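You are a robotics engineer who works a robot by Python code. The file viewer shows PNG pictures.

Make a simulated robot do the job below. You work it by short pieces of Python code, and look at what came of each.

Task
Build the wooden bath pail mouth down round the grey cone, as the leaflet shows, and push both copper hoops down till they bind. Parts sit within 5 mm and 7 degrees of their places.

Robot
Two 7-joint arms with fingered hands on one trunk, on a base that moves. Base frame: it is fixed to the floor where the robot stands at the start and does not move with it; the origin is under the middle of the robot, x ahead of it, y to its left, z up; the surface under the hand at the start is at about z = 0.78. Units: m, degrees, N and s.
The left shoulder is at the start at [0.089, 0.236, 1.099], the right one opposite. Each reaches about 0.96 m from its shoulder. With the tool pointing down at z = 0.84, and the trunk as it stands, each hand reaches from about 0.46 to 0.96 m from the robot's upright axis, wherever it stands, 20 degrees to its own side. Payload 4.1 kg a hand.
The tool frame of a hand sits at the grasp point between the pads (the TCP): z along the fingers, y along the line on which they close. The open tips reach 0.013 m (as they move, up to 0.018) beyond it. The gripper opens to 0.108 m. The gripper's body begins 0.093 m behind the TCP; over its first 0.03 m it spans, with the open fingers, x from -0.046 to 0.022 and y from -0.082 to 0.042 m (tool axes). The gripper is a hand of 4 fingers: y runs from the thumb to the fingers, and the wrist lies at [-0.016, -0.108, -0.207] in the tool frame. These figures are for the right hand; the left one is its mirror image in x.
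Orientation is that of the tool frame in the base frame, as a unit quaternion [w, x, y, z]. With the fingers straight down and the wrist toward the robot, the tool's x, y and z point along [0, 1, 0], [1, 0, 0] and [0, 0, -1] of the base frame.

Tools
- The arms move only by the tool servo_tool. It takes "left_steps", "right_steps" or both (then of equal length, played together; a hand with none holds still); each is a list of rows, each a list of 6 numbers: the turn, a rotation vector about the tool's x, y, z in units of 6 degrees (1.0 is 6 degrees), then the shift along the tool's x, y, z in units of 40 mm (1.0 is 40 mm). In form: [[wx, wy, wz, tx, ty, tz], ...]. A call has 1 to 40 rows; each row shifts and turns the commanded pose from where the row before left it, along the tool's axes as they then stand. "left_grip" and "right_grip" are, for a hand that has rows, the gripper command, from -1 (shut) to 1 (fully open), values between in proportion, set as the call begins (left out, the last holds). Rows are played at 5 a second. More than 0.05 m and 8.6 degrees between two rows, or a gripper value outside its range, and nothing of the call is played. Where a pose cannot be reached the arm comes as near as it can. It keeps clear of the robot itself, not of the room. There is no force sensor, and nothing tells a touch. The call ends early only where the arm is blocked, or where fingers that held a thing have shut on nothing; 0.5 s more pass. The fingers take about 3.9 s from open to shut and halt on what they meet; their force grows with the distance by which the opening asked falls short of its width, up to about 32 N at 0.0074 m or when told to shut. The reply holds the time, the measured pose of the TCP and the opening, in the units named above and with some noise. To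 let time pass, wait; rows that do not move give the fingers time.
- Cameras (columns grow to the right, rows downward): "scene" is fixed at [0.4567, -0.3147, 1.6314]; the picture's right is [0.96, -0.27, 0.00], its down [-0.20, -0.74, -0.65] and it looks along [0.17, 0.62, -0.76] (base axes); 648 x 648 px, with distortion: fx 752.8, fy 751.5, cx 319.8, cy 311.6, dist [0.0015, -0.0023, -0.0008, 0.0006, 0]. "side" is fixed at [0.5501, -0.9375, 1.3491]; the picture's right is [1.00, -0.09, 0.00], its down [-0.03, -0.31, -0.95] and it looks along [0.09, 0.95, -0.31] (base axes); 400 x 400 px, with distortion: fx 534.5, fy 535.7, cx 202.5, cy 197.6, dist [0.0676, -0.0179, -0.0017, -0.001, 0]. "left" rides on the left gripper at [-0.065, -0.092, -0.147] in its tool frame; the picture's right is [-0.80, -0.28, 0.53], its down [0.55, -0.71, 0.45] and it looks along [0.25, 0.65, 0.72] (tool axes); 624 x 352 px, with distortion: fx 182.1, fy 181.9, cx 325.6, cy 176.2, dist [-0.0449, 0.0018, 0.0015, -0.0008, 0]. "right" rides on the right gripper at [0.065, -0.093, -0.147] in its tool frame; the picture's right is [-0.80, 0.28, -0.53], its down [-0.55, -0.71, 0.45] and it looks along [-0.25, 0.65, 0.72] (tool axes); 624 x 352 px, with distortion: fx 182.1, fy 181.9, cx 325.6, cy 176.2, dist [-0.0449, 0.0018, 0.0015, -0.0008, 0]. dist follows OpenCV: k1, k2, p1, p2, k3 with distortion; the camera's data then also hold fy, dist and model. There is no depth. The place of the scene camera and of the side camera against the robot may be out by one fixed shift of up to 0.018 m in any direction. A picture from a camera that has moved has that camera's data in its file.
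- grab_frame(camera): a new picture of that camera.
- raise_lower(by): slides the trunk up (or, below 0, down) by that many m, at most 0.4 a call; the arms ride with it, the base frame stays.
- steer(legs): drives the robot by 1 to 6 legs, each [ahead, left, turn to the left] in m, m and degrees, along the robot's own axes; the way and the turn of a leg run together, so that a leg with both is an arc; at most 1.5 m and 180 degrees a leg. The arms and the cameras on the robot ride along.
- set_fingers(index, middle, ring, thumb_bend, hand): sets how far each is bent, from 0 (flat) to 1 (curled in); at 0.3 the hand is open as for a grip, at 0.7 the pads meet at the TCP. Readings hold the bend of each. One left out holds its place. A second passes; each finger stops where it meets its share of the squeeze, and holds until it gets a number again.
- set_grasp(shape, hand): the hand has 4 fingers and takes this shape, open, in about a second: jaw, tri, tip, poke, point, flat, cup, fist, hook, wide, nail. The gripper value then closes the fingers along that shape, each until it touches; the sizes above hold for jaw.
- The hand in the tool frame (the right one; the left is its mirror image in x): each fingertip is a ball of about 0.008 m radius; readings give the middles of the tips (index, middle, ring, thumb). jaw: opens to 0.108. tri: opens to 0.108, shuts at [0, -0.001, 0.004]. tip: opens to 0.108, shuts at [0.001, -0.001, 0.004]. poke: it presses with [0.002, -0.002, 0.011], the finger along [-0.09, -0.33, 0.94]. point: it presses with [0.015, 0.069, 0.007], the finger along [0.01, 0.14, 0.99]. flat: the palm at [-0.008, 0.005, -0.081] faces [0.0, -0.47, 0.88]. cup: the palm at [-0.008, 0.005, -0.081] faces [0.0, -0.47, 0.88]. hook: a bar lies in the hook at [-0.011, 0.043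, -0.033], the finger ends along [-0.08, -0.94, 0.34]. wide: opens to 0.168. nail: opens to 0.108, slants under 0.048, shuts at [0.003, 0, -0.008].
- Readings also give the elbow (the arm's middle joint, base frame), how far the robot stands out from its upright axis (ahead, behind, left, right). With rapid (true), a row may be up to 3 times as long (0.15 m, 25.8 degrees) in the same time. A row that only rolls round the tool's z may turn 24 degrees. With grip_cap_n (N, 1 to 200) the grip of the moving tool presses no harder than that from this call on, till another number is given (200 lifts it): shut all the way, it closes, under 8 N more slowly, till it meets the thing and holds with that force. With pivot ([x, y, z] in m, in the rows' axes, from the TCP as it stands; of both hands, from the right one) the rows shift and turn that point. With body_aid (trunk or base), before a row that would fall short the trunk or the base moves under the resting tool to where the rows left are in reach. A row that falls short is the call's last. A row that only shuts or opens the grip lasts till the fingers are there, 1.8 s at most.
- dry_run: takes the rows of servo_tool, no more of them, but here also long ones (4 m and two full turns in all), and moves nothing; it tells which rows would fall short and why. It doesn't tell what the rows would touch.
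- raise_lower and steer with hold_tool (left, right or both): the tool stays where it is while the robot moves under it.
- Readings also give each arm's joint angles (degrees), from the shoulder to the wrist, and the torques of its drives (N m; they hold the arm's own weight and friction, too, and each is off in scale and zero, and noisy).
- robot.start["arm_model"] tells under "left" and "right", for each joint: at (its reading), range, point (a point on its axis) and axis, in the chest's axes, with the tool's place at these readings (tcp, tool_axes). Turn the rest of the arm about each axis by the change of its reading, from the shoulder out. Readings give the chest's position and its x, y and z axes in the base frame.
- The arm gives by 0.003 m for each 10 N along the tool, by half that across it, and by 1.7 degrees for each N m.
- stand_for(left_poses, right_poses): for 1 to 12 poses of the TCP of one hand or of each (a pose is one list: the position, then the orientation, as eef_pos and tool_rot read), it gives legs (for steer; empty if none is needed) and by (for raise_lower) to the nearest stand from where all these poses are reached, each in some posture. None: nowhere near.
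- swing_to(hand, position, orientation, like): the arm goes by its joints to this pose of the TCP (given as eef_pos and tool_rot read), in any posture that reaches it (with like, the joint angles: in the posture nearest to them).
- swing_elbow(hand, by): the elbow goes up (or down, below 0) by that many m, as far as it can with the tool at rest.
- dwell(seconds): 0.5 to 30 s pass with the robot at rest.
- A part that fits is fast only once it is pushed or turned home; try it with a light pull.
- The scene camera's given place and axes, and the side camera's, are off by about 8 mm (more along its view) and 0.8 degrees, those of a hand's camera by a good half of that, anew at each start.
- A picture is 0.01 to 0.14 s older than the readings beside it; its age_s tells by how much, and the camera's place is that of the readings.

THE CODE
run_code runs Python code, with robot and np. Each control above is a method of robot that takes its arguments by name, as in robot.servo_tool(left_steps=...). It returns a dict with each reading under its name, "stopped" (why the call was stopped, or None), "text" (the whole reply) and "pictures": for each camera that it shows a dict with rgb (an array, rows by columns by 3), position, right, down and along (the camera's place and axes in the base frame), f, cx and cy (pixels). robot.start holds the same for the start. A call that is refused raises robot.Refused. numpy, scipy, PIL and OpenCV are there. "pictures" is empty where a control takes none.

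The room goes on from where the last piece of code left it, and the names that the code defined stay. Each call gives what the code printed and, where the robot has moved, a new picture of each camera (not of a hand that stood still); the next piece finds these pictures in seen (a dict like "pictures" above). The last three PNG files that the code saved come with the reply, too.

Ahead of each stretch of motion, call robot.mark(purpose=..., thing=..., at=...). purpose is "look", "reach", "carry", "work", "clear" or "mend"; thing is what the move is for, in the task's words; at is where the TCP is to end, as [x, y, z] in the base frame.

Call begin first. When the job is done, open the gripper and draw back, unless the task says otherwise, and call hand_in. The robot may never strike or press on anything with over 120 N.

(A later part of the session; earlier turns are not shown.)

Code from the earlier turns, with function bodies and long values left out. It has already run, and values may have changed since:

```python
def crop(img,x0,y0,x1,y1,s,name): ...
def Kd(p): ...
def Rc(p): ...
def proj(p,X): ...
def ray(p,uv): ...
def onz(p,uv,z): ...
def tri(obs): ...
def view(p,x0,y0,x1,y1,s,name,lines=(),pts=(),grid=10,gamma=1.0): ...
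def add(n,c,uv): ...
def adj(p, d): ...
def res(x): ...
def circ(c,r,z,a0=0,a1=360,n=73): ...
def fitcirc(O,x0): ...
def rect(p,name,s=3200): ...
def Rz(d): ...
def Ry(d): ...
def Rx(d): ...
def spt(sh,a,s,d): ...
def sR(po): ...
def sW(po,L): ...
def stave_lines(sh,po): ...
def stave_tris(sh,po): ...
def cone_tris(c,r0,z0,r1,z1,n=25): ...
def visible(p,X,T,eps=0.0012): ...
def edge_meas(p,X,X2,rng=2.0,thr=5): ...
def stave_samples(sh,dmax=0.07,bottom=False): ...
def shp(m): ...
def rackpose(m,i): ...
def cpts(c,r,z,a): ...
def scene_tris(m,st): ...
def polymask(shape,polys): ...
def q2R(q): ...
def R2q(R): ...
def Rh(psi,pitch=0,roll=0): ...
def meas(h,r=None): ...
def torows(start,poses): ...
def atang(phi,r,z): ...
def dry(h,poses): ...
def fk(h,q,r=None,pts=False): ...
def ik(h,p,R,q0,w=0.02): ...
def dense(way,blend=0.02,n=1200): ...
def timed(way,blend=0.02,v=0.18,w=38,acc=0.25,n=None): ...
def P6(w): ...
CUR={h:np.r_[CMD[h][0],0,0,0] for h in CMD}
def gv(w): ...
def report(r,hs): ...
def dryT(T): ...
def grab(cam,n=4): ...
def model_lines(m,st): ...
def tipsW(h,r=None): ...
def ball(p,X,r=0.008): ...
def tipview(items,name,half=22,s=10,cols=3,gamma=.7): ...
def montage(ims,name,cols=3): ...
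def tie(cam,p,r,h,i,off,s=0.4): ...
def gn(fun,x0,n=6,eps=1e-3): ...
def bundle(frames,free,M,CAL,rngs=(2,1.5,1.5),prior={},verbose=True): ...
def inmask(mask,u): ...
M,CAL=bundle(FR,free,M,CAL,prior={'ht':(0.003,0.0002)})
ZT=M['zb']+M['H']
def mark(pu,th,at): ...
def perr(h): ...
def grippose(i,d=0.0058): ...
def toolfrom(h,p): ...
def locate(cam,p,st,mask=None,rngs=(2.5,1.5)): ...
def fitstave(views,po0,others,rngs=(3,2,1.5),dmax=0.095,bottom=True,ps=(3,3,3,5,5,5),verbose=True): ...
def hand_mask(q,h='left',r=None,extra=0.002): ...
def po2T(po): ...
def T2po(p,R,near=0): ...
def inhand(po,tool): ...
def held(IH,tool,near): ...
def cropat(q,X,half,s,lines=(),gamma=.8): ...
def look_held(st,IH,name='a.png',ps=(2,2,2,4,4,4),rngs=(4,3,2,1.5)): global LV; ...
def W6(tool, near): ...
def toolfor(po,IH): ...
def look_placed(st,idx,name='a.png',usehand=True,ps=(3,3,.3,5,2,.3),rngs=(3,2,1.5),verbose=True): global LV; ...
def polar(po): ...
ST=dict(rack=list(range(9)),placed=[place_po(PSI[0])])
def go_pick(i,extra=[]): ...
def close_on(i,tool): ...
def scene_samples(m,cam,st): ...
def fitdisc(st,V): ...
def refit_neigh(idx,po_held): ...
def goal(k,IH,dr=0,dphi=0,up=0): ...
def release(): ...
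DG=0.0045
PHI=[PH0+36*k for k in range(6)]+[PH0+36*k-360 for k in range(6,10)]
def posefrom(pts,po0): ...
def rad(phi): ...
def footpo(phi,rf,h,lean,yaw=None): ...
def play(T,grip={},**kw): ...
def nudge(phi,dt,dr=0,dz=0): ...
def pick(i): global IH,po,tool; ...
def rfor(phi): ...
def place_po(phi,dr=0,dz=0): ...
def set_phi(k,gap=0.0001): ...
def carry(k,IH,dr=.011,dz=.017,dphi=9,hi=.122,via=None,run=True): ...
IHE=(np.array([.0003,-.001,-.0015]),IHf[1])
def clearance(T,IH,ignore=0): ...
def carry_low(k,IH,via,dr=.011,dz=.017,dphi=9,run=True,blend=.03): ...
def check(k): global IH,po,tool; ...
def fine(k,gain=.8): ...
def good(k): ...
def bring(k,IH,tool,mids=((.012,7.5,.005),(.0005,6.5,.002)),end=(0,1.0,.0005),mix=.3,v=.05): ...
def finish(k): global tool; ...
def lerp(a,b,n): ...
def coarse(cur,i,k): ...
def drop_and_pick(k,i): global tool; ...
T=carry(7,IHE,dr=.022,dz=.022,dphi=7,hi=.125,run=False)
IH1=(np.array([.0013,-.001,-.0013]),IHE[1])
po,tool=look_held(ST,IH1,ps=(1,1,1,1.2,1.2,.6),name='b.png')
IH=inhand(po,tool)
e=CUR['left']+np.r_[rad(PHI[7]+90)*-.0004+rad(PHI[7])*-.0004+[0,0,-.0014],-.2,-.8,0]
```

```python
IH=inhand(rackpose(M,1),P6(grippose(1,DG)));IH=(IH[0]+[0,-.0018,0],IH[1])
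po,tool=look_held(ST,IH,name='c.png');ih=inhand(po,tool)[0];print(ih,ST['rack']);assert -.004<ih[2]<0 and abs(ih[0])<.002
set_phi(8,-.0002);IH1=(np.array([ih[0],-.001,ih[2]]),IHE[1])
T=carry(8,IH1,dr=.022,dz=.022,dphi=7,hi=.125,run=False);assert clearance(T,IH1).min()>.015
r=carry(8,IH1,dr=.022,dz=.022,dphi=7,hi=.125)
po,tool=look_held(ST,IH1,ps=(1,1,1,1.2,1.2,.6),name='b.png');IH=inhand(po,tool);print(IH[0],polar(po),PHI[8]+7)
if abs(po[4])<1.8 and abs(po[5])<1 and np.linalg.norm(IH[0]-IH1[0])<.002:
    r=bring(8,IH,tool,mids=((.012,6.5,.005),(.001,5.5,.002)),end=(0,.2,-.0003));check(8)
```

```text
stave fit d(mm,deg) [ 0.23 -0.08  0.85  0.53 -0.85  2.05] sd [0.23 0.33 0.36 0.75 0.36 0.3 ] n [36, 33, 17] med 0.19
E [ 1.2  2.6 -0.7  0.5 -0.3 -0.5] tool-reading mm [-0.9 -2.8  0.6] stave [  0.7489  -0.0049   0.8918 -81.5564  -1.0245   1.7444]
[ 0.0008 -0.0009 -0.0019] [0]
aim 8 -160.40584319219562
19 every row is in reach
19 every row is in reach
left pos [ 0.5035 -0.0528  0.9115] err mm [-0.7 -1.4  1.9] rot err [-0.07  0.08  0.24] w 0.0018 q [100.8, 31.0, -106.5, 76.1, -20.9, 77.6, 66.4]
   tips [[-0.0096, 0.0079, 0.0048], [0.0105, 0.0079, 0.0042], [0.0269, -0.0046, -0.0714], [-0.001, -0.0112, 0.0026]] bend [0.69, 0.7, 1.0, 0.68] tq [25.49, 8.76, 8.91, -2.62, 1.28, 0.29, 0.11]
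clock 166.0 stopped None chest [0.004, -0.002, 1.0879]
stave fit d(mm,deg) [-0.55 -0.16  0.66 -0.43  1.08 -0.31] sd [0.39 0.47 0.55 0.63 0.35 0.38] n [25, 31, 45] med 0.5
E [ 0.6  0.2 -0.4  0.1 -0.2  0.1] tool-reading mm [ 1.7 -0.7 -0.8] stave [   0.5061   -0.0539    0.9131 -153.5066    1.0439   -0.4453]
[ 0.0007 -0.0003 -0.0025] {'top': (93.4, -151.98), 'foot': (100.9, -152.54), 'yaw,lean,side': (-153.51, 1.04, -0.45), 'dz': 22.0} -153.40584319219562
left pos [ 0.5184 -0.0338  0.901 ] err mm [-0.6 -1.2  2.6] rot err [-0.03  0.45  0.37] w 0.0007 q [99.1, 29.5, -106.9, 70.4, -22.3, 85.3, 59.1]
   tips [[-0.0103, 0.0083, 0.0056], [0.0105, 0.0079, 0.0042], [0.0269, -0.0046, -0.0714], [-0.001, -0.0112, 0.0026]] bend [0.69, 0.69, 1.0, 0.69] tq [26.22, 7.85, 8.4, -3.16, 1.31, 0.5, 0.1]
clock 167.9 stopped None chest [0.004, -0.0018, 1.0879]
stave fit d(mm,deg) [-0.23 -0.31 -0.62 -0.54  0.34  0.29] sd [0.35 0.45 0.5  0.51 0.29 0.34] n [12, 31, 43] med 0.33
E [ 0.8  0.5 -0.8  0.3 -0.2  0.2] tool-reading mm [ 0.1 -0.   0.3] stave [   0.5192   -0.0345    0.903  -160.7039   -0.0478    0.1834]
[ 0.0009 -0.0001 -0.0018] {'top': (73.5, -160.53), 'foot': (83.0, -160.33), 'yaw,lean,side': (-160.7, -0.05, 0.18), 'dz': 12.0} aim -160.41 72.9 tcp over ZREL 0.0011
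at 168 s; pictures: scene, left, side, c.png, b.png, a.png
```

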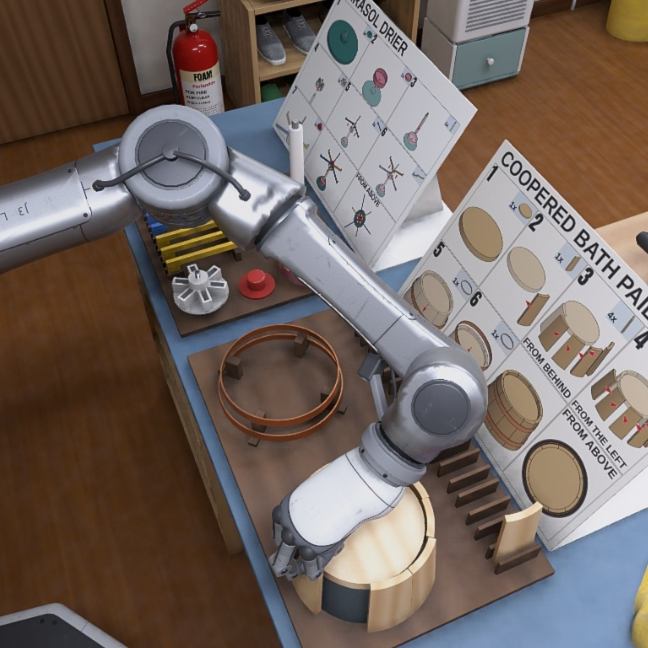

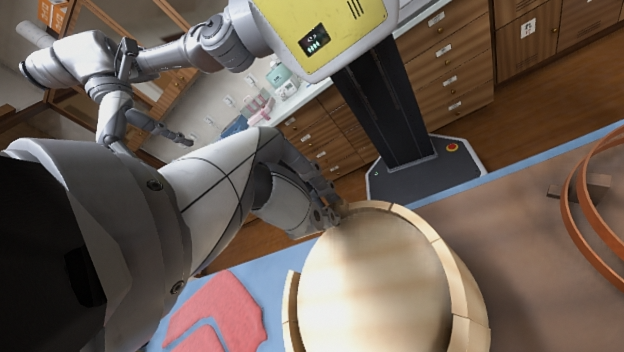

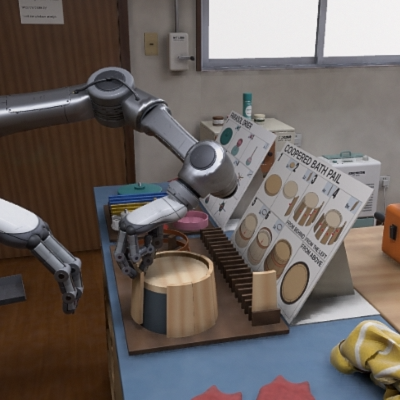

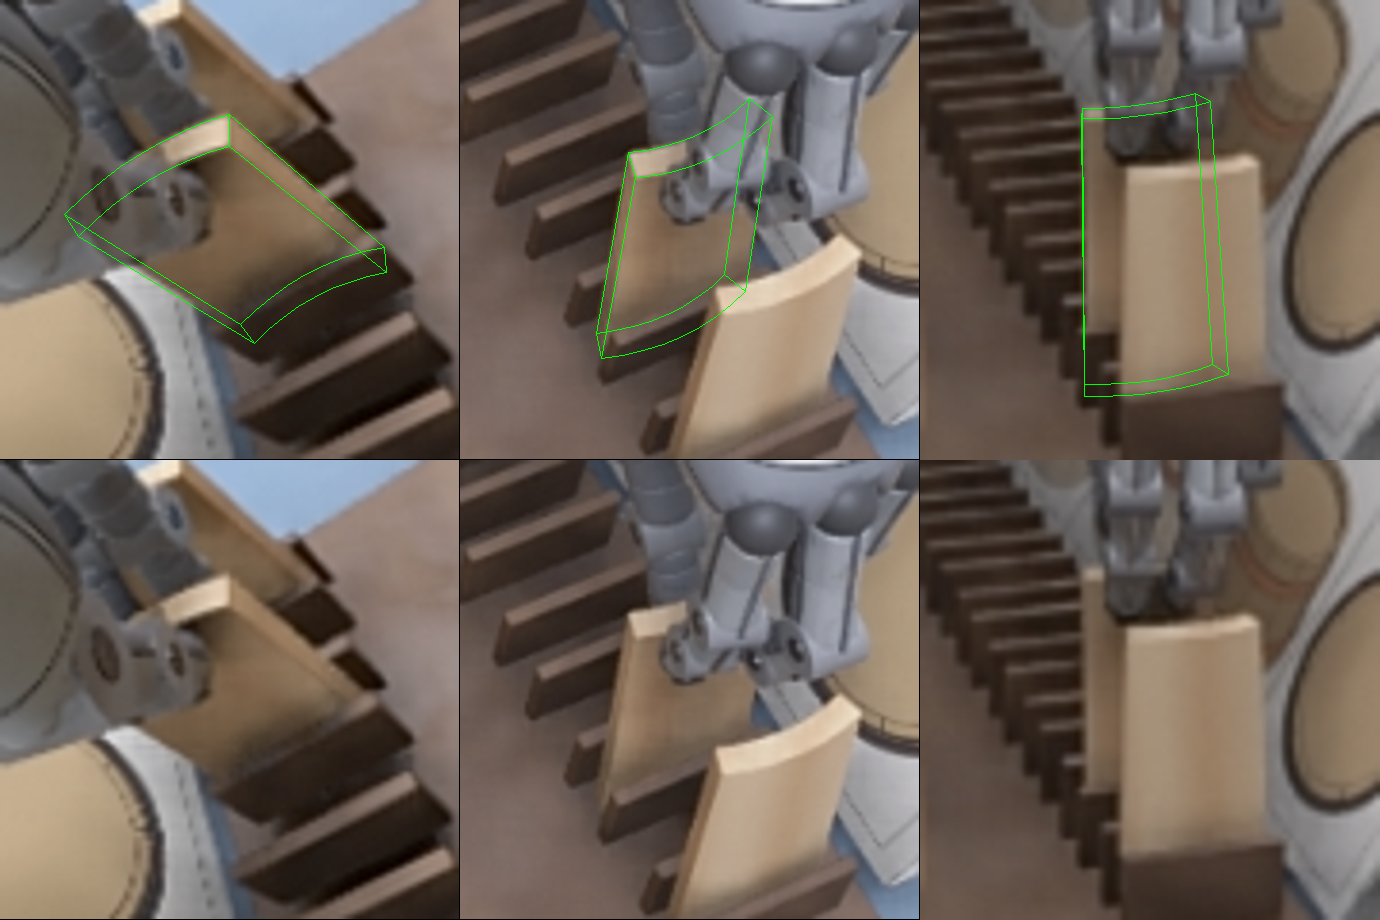

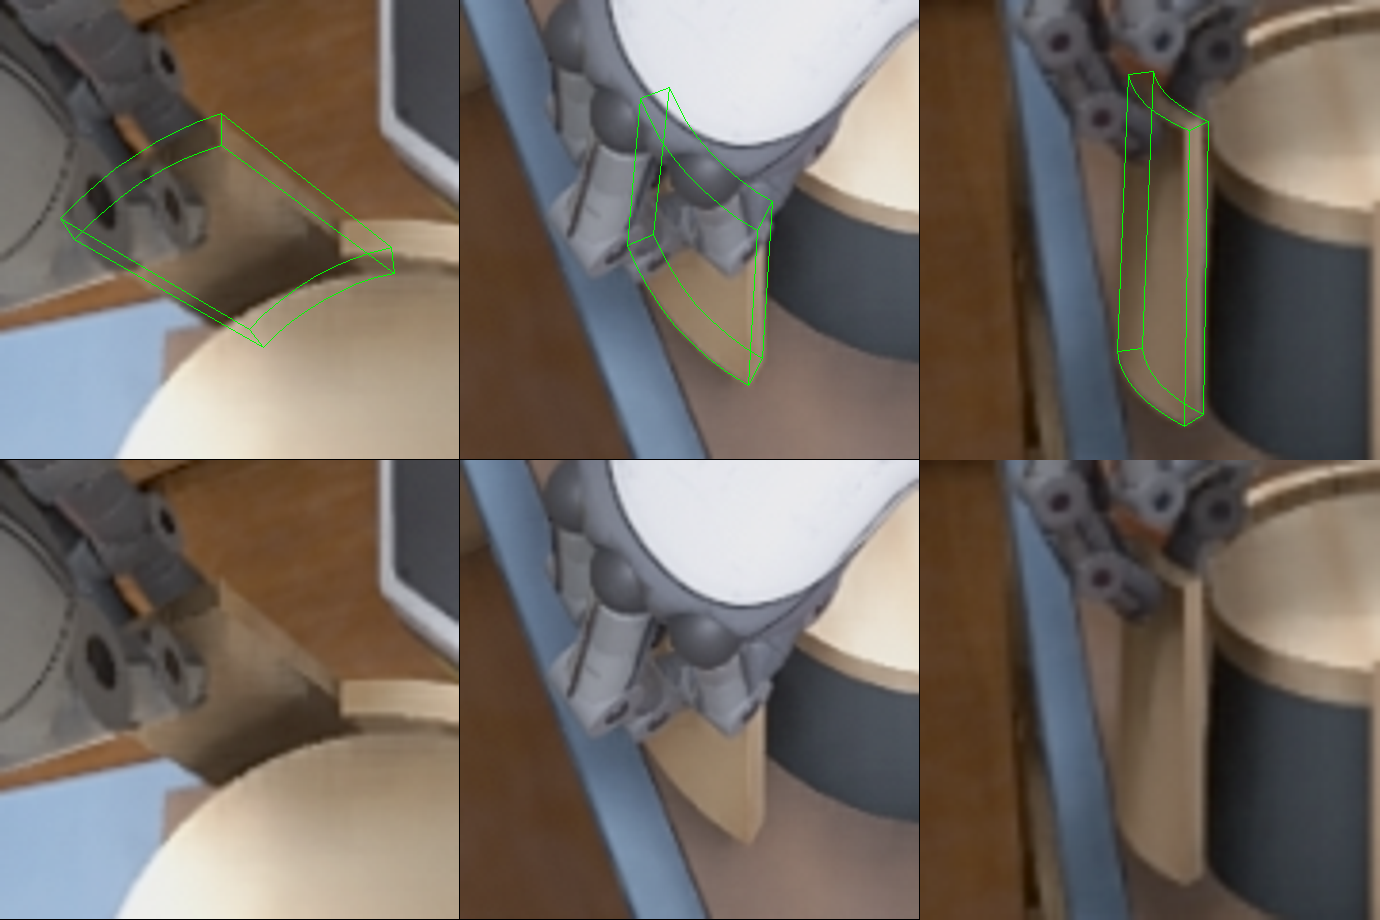

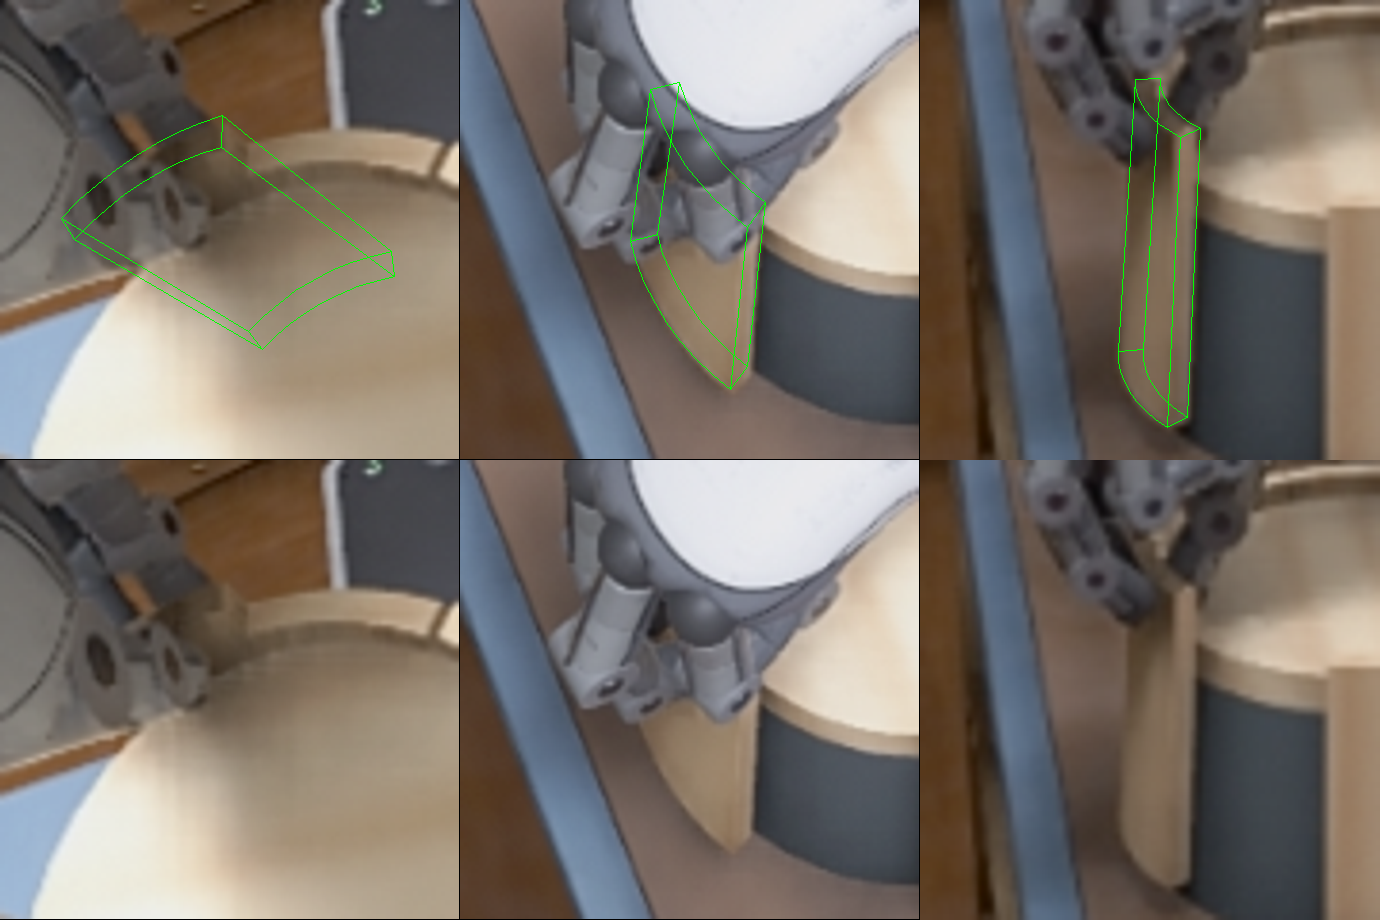

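```python
p_=po.copy();p_[5]+=1.7;IH=inhand(p_,tool)
po,tool=look_held(ST,IH,ps=(1,1,1,1.2,1.2,1.2),rngs=(2.5,2,1.5));IH=inhand(po,tool);print(IH[0],polar(po))
```

```text
stave fit d(mm,deg) [-1.16  0.02 -0.1  -0.25  0.66 -0.19] sd [0.31 0.58 0.62 0.52 0.28 0.5 ] n [9, 32, 45] med 0.15
E [ 0.7  0.5 -0.8  0.3 -0.2  0.2] tool-reading mm [ 0.1 -0.   0.3] stave [   0.5181   -0.0345    0.9029 -160.9543    0.609     1.6958]
[ 0.0005  0.0009 -0.0015] {'top': (74.6, -160.84), 'foot': (83.0, -158.81), 'yaw,lean,side': (-160.95, 0.61, 1.7), 'dz': 11.9}
at 168 s; pictures: a.png
```

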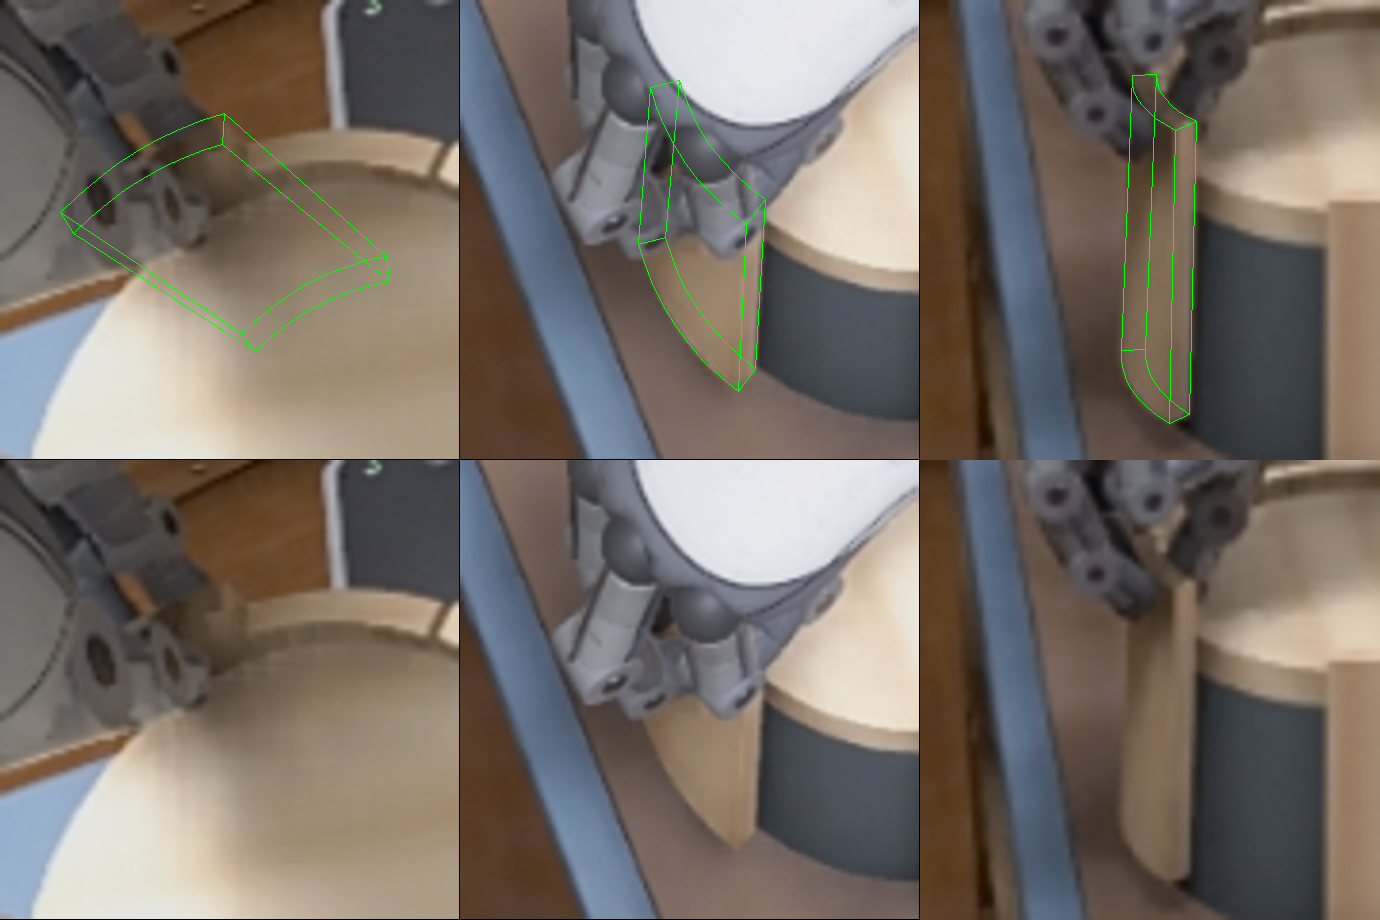

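```python
PHI[8]-=.4
r=bring(8,IH,tool,mids=(),end=(0.0003,0,-.0002),mix=0);check(8)
if good(8) and abs(po[5])<.8: drop_and_pick(8,None)
```

```text
left pos [ 0.5206 -0.0332  0.899 ] err mm [ 0.3 -1.   1.9] rot err [ 0.03 -0.03  0.39] w 0.0017 q [99.1, 28.5, -107.6, 68.8, -22.1, 86.8, 59.7]
   tips [[-0.0102, 0.007, 0.0044], [0.0105, 0.0079, 0.0042], [0.0269, -0.0046, -0.0714], [-0.001, -0.0112, 0.0026]] bend [0.7, 0.69, 1.0, 0.69] tq [25.48, 7.93, 8.15, -2.96, 1.28, 0.56, 0.06]
clock 169.0 stopped None chest [0.004, -0.002, 1.0879]
stave fit d(mm,deg) [-1.03  0.49 -0.06 -0.3  -0.86 -0.36] sd [0.33 0.47 0.54 0.46 0.26 0.32] n [7, 30, 42] med 0.12
E [-0.4  1.6 -0.5  0.4  0.1 -0.1] tool-reading mm [-0.1 -0.5 -0. ] stave [   0.5191   -0.034     0.9006 -161.169    -0.3642   -0.3806]
[-0.0003  0.0017 -0.0013] {'top': (73.5, -160.97), 'foot': (83.5, -161.45), 'yaw,lean,side': (-161.17, -0.36, -0.38), 'dz': 9.5} aim -160.81 72.9 tcp over ZREL -0.001
left pos [ 0.5203 -0.034   0.9198] err mm [-0.  -1.8  0.7] rot err [0.09 0.07 0.32] w 0.0182 q [100.5, 29.3, -106.8, 69.1, -21.5, 88.1, 60.7]
   tips [[-0.0089, 0.0159, 0.0036], [0.0095, 0.0166, 0.0049], [0.0269, -0.0077, -0.06], [0.0002, -0.0183, 0.0032]] bend [0.63, 0.63, 0.95, 0.62] tq [26.03, 8.47, 8.69, -2.94, 1.24, 0.36, 0.12]
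clock 171.9 stopped None chest [0.004, -0.002, 1.0879]
stave fit d(mm,deg) [-0.03  0.43 -0.   -2.8  -0.48  0.01] sd [0.27 0.53 0.28 0.84 0.39 0.3 ] n [4, 28, 32] med 0.18
stave fit d(mm,deg) [ 0.18  1.15  0.18 -0.59 -0.07 -0.08] sd [0.2  0.44 0.24 0.6  0.23 0.26] n [38, 55, 16] med 0.15
0 {'top': (71.9, -85.15), 'foot': (81.3, -85.02), 'yaw,lean,side': (-84.59, -0.03, 0.05), 'dz': 0.0}
1 {'top': (72.7, -49.56), 'foot': (82.4, -49.78), 'yaw,lean,side': (-52.27, -0.16, 0.08), 'dz': 0.1}
2 {'top': (70.7, -13.8), 'foot': (80.2, -13.83), 'yaw,lean,side': (-13.93, -0.05, -0.01), 'dz': 0.1}
3 {'top': (72.5, 21.89), 'foot': (82.7, 21.71), 'yaw,lean,side': (20.84, -0.44, -0.04), 'dz': -0.2}
4 {'top': (71.9, 57.65), 'foot': (81.5, 57.4), 'yaw,lean,side': (55.13, -0.11, 0.04), 'dz': -0.1}
5 {'top': (72.4, 92.98), 'foot': (81.8, 92.73), 'yaw,lean,side': (91.02, 0.01, -0.02), 'dz': 0.2}
6 {'top': (73.6, -232.02), 'foot': (83.4, -232.23), 'yaw,lean,side': (-233.51, -0.23, -0.02), 'dz': 0.1}
7 {'top': (73.5, -195.79), 'foot': (83.8, -196.03), 'yaw,lean,side': (-197.84, -0.48, 0.01), 'dz': -0.0}
8 {'top': (72.9, -161.78), 'foot': (82.5, -161.88), 'yaw,lean,side': (-161.76, -0.07, -0.08), 'dz': 0.2}
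at 172 s; pictures: scene, left, side, a.png, b.png
```

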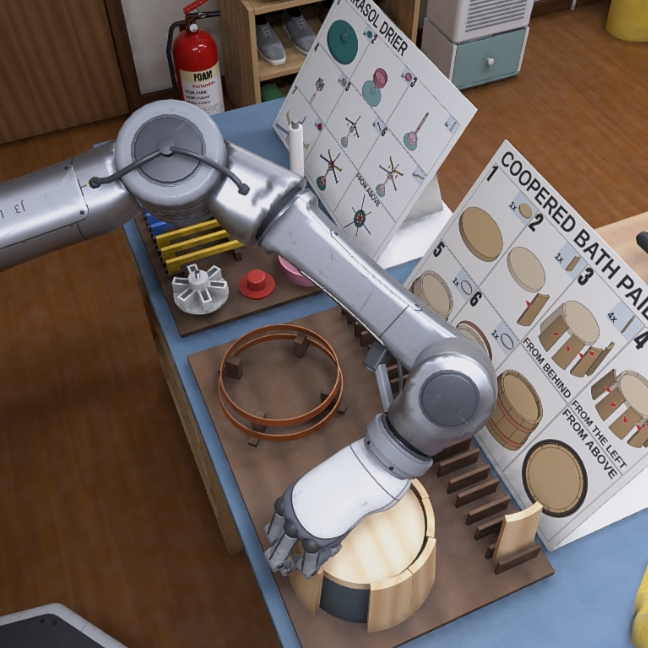

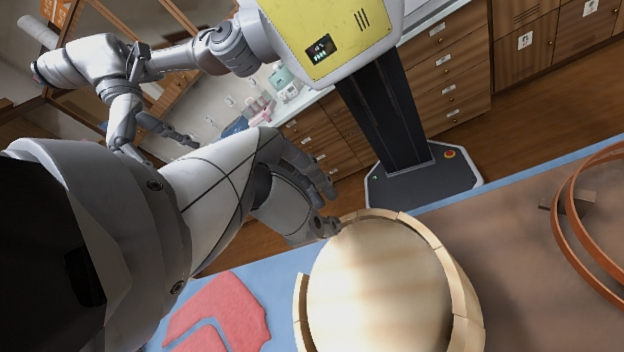

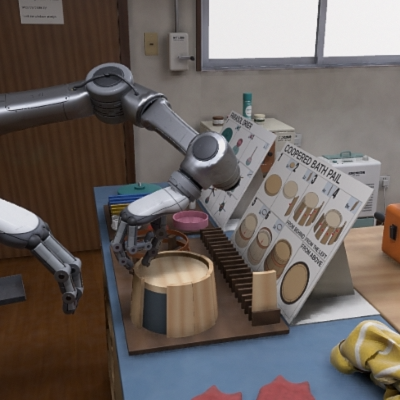

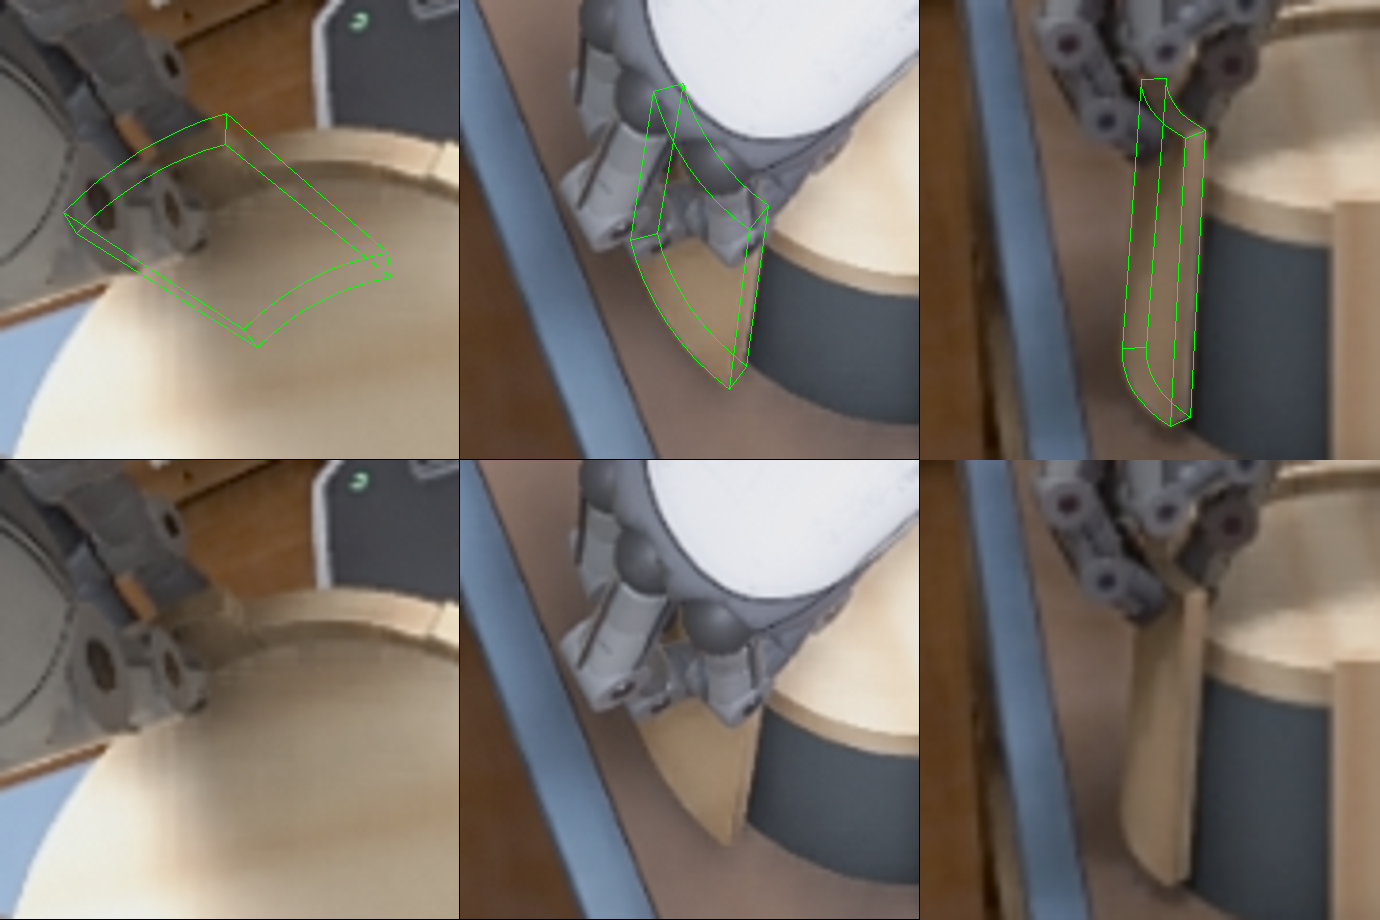

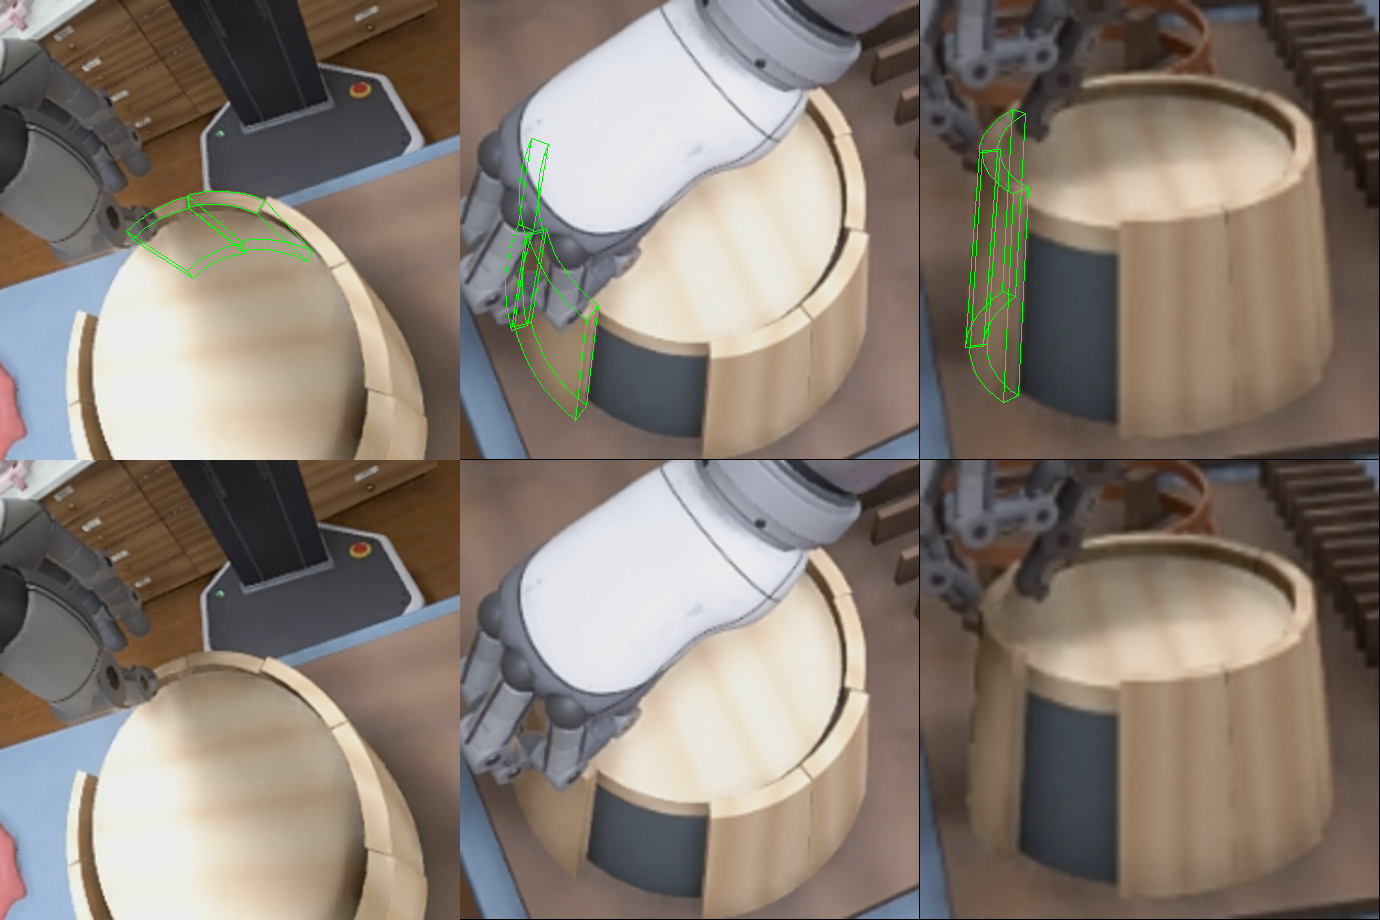

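```python
i=0
go_pick(i);tool=look_placed(ST,[6,7,8,0],name='b.png',usehand=False,rngs=(2.5,2,1.5));fitdisc(ST,[(LV['scene'],hand_mask(LV['scene'])),(LV['side'],hand_mask(LV['side']))])
view(LV['scene'],280,440,450,640,5,'c.png',grid=0)
d=grippose(i,DG)[:3]-(tool[0]+meas('left')[0])/2;print('grip corr mm',(d*1e3).round(1));assert np.abs(d).max()<.004
d[2]=min(0,d[2]);g=CUR['left']+np.r_[d*.7,0,0,0];r=play({'left':[g]*4},{'left':-1});ST['rack'].remove(i)
IH=inhand(rackpose(M,i),P6(grippose(i,DG)));IH=(IH[0]+[0,-.0018,0],IH[1])
po,tool=look_held(ST,IH);ih=inhand(po,tool);print(ih[0]);assert -.004<ih[0][2]<.0005
PHI[9]=(polar(ST['placed'][8])['top'][1]+polar(ST['placed'][0])['top'][1])/2
IH1=(np.array([ih[0][0],-.0008,ih[0][2]]),IHE[1]@Rx(po[5]+.1))
T=carry(9,IH1,dr=.022,dz=.018,dphi=0,hi=.125,run=False);cl=clearance(T,IH1);print(cl);assert cl.min()>.011
r=carry(9,IH1,dr=.022,dz=.018,dphi=0,hi=.125)
po,tool=look_held(ST,IH1,ps=(1,1,1,1.5,1.5,1.2));IH=inhand(po,tool);print(IH[0],polar(po),PHI[9])
```

```text
16 every row is in reach
left pos [ 0.7569 -0.0514  0.8896] err mm [ 0.8 -2.6  1.2] rot err [-0.11  0.29  0.29] w 0.0221 q [94.4, 28.6, -111.4, 49.1, -8.0, 47.6, 100.5]
   tips [[-0.0085, 0.0179, 0.0038], [0.0091, 0.0192, 0.0042], [0.0269, -0.0077, -0.06], [0.0008, -0.0197, 0.0032]] bend [0.62, 0.62, 0.95, 0.62] tq [28.71, 8.65, 7.51, -4.54, 1.21, -0.15, 0.04]
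clock 175.4 stopped None chest [0.0043, -0.0018, 1.0878]
stave fit d(mm,deg) [-0.15  0.62  0.06 -0.98  0.25 -0.01] sd [0.31 0.3  0.24 0.7  0.54 0.29] n [35, 28] med 0.1
stave fit d(mm,deg) [ 0.32  0.56 -0.02  0.83 -0.31  0.  ] sd [0.17 0.39 0.26 0.56 0.32 0.29] n [54, 41] med 0.16
stave fit d(mm,deg) [ 0.23  0.17  0.02  0.13 -0.3  -0.06] sd [0.15 0.32 0.27 0.5  0.26 0.26] n [64, 69] med 0.19
stave fit d(mm,deg) [ 0.03 -0.05  0.03 -0.07 -0.    0.04] sd [0.21 0.19 0.22 0.52 0.16 0.21] n [76, 62] med 0.18
0 {'top': (71.9, -85.13), 'foot': (81.3, -85.03), 'yaw,lean,side': (-84.66, -0.0, 0.04), 'dz': 0.0}
1 {'top': (72.7, -49.56), 'foot': (82.4, -49.78), 'yaw,lean,side': (-52.27, -0.16, 0.08), 'dz': 0.1}
2 {'top': (70.7, -13.8), 'foot': (80.2, -13.83), 'yaw,lean,side': (-13.93, -0.05, -0.01), 'dz': 0.1}
3 {'top': (72.5, 21.89), 'foot': (82.7, 21.71), 'yaw,lean,side': (20.84, -0.44, -0.04), 'dz': -0.2}
4 {'top': (71.9, 57.65), 'foot': (81.5, 57.4), 'yaw,lean,side': (55.13, -0.11, 0.04), 'dz': -0.1}
5 {'top': (72.4, 92.98), 'foot': (81.8, 92.73), 'yaw,lean,side': (91.02, 0.01, -0.02), 'dz': 0.2}
6 {'top': (74.2, -232.23), 'foot': (83.1, -232.48), 'yaw,lean,side': (-234.49, 0.25, -0.01), 'dz': 0.1}
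7 {'top': (73.4, -196.27), 'foot': (83.3, -196.36), 'yaw,lean,side': (-197.01, -0.31, 0.0), 'dz': -0.0}
8 {'top': (72.6, -161.85), 'foot': (82.6, -161.9), 'yaw,lean,side': (-161.63, -0.3, -0.06), 'dz': 0.0}
disc offset mm [-1.69  1.84] [0.11 0.11]
grip corr mm [-1.4  2.   0. ]
left pos [ 0.7563 -0.0484  0.8899] err mm [ 1.2 -1.   1.5] rot err [-0.11  0.29  0.29] w 0.0025 q [94.4, 29.0, -111.4, 49.6, -8.1, 47.4, 100.5]
   tips [[-0.0098, 0.0071, 0.0057], [0.0094, 0.0083, 0.0041], [0.0266, -0.0078, -0.0619], [-0.0013, -0.0114, 0.0025]] bend [0.69, 0.7, 0.97, 0.68] tq [28.55, 8.63, 7.71, -4.45, 1.21, -0.19, 0.09]
clock 176.7 stopped None chest [0.0044, -0.0018, 1.0878]
stave fit d(mm,deg) [-1.56 -0.21  0.8  -0.55 -0.27  0.65] sd [0.25 0.3  0.36 0.62 0.3  0.3 ] n [34, 41, 29] med 0.19
E [ 0.9  0.5 -0.8  0.1 -0.3 -0.2] tool-reading mm [ 0.3 -1.4  0.2] stave [  0.7555  -0.0487   0.8918 -82.4135  -0.6924   0.1388]
[-0.001  -0.001  -0.0018]
16 every row is in reach
[0.065 0.066 0.067 0.06  0.049 0.033 0.023 0.023 0.023 0.023 0.024 0.025 0.023 0.019 0.017 0.016]
16 every row is in reach
left pos [ 0.5385 -0.0907  0.9084] err mm [-0.  -1.5  2.7] rot err [-0.09  0.38  0.34] w 0.0017 q [99.8, 33.9, -106.3, 80.0, -16.9, 56.0, 85.8]
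   tips [[-0.0098, 0.0071, 0.0057], [0.0102, 0.0078, 0.0036], [0.027, -0.0049, -0.0711], [-0.0013, -0.0114, 0.0025]] bend [0.7, 0.7, 1.0, 0.68] tq [25.67, 8.65, 9.49, -2.45, 1.16, 0.02, 0.11]
clock 180.4 stopped None chest [0.0039, -0.0019, 1.0878]
stave fit d(mm,deg) [ 0.42  0.27 -0.17  0.2  -0.42 -0.43] sd [0.41 0.54 0.4  0.81 0.41 0.39] n [24, 11, 49] med 0.29
E [ 0.6  0.6 -0.7  0.3 -0.3 -0.1] tool-reading mm [ 0.2  0.2 -1.4] stave [   0.5389   -0.0888    0.9085 -122.9572   -0.564    -0.8767]
[-0.0008 -0.0013 -0.0017] {'top': (93.1, -122.2), 'foot': (103.5, -123.12), 'yaw,lean,side': (-122.96, -0.56, -0.88), 'dz': 17.5} -123.49
at 180 s; pictures: scene, left, side, b.png, c.png, a.png
```

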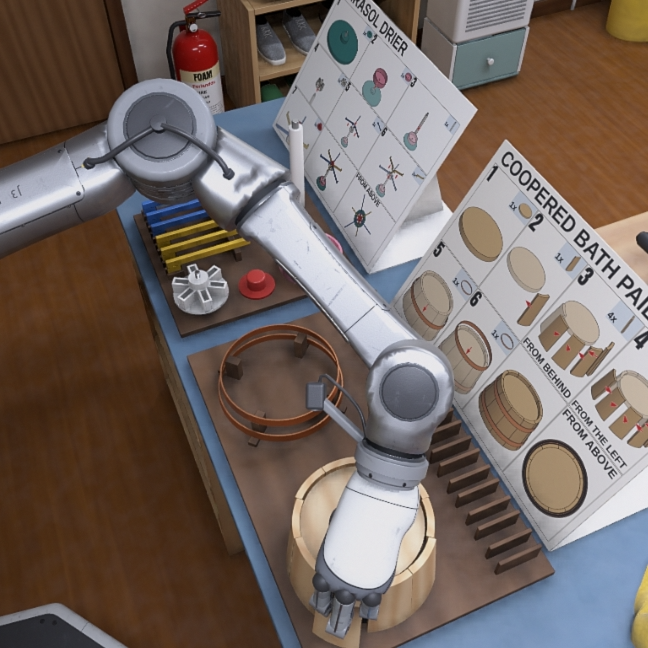

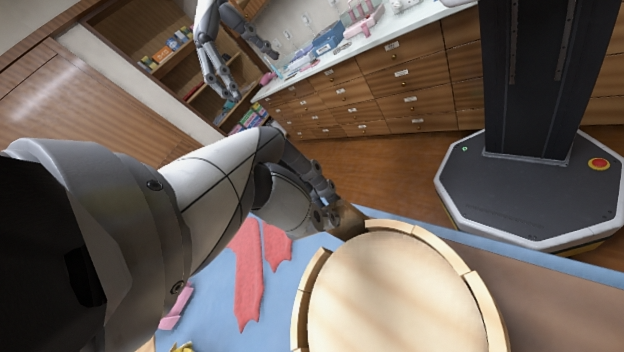

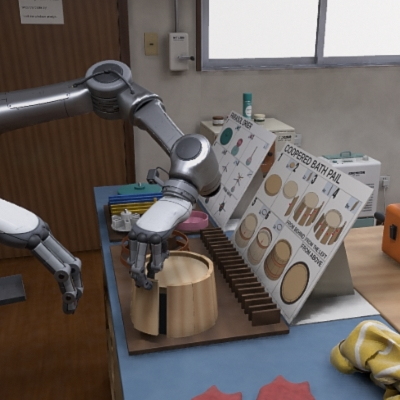

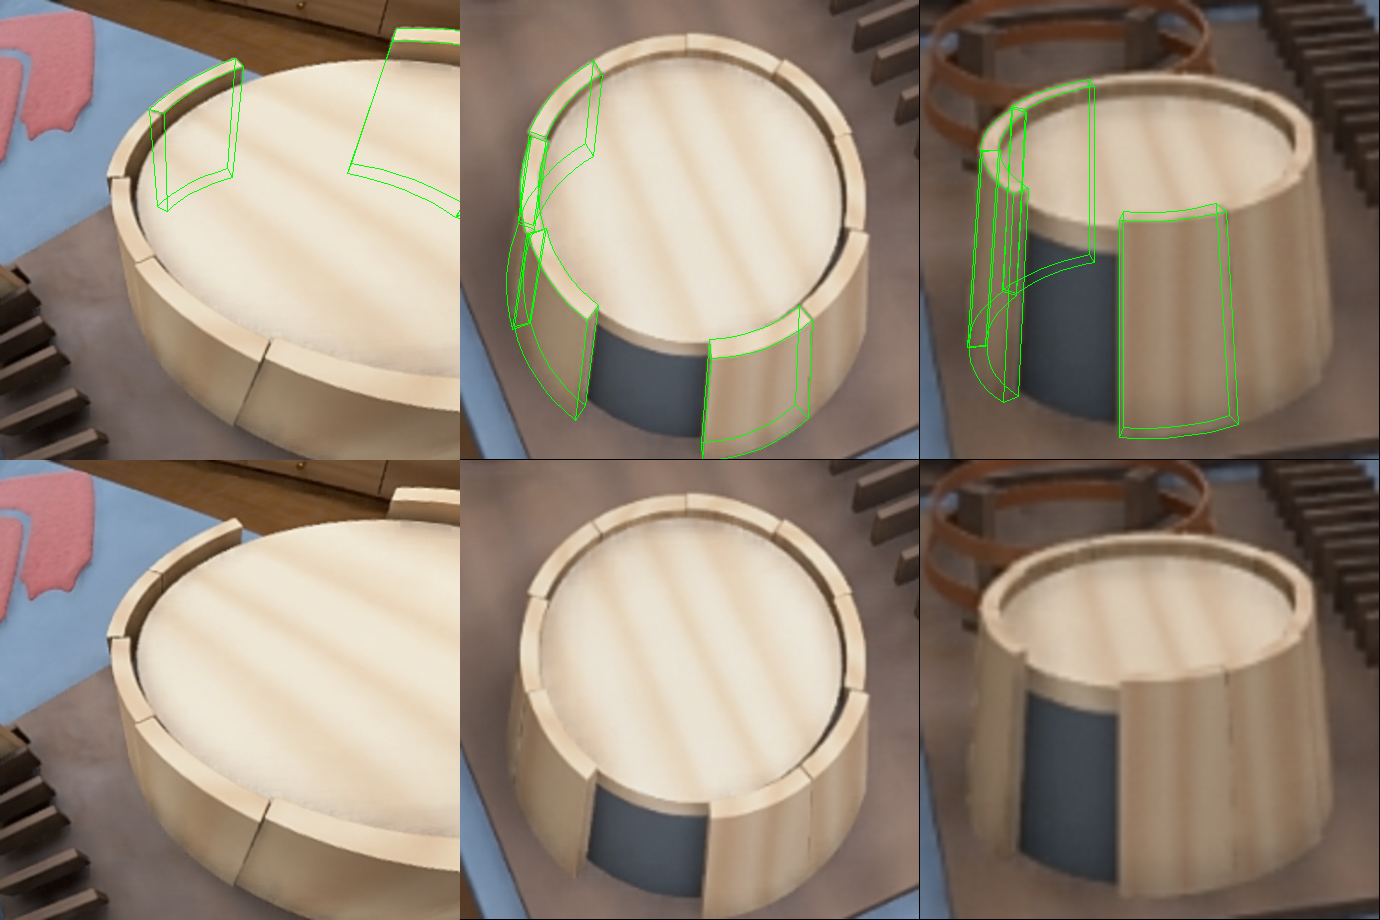

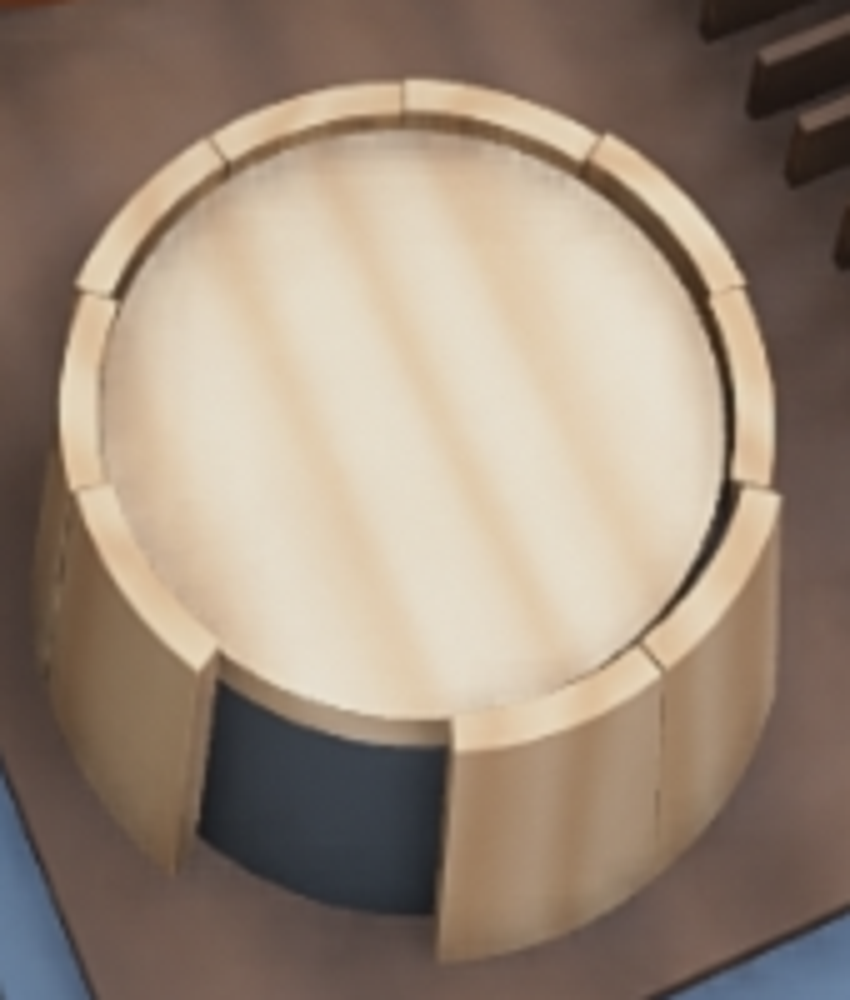

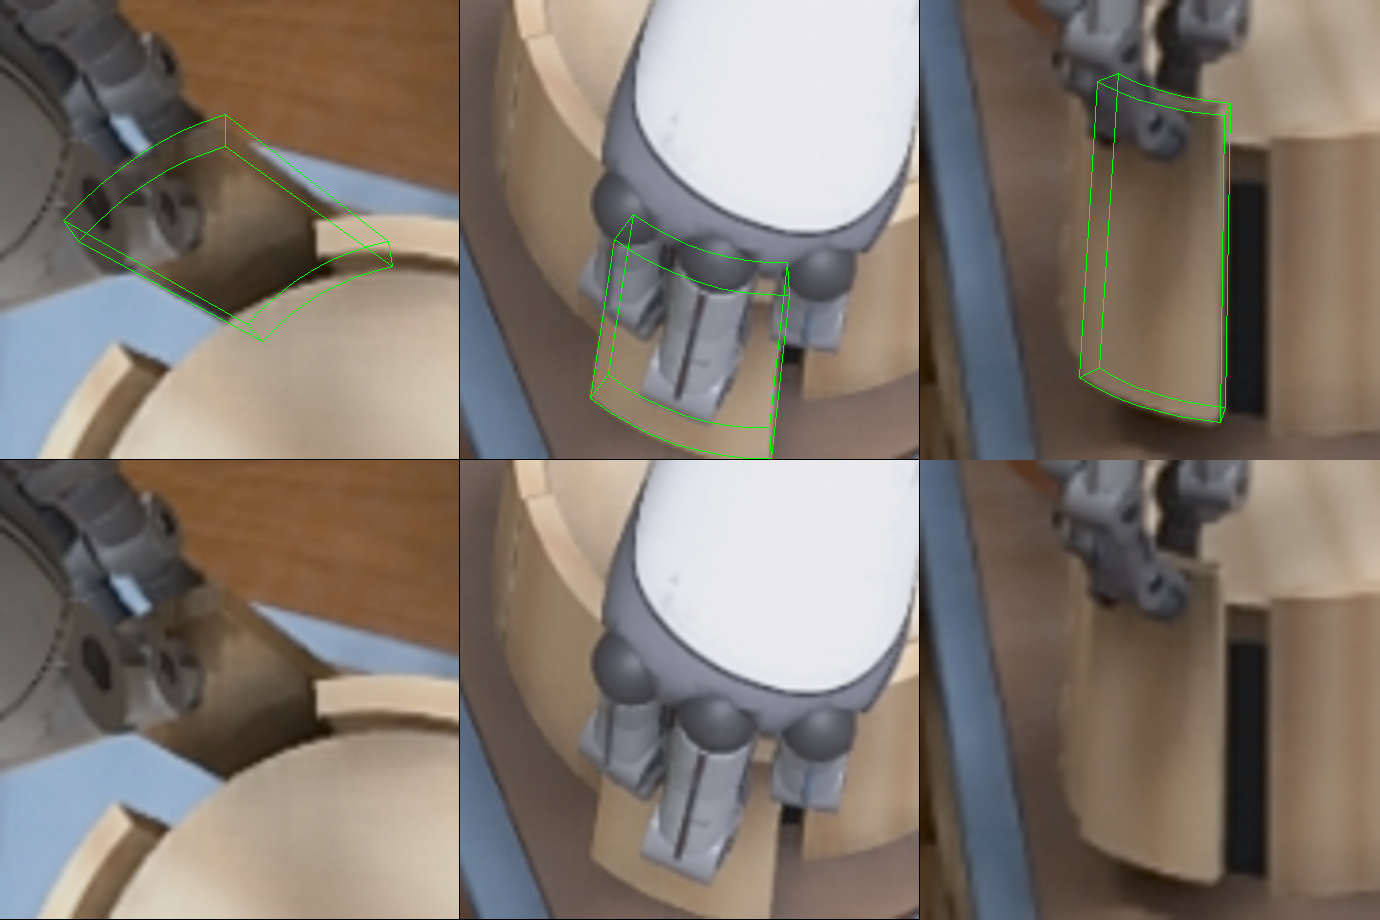

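```python
p_=po.copy();p_[5]=-.5;p_[:3]-=rad(PHI[9]+90)*.0006;IH=inhand(p_,tool)
r=bring(9,IH,tool,mids=((.014,0,.004),),end=(0.004,0,.0015),mix=0.2,v=.025)
po,tool=look_held(ST,IH,ps=(1,1,1,1,1,.8),rngs=(2.5,2,1.5));IH=inhand(po,tool);print(IH[0],polar(po),PHI[9])
```

```text
left pos [ 0.5477 -0.0758  0.9011] err mm [ 0.6 -1.4  1.4] rot err [0.11 0.1  0.33] w 0.0017 q [99.2, 34.9, -106.7, 79.3, -17.8, 57.0, 84.1]
   tips [[-0.0098, 0.0071, 0.0057], [0.0102, 0.0078, 0.0036], [0.027, -0.0049, -0.0711], [-0.0013, -0.0114, 0.0025]] bend [0.7, 0.7, 1.0, 0.68] tq [25.03, 8.29, 9.21, -2.5, 1.15, -0.02, 0.05]
clock 182.1 stopped None chest [0.004, -0.0019, 1.0878]
stave fit d(mm,deg) [ 0.32  0.24 -0.26 -0.24 -0.2  -0.27] sd [0.41 0.51 0.41 0.62 0.37 0.39] n [13, 17, 47] med 0.22
E [-0.2  0.4 -0.2  0.1  0.1 -0. ] tool-reading mm [ 1.3 -1.   1. ] stave [   0.5491   -0.0746    0.9034 -123.7363    0.0465   -0.0404]
[-0.0013 -0.0017 -0.0015] {'top': (75.7, -121.43), 'foot': (85.0, -121.73), 'yaw,lean,side': (-123.74, 0.05, -0.04), 'dz': 12.3} -123.49
at 182 s; pictures: scene, left, side, a.png
```

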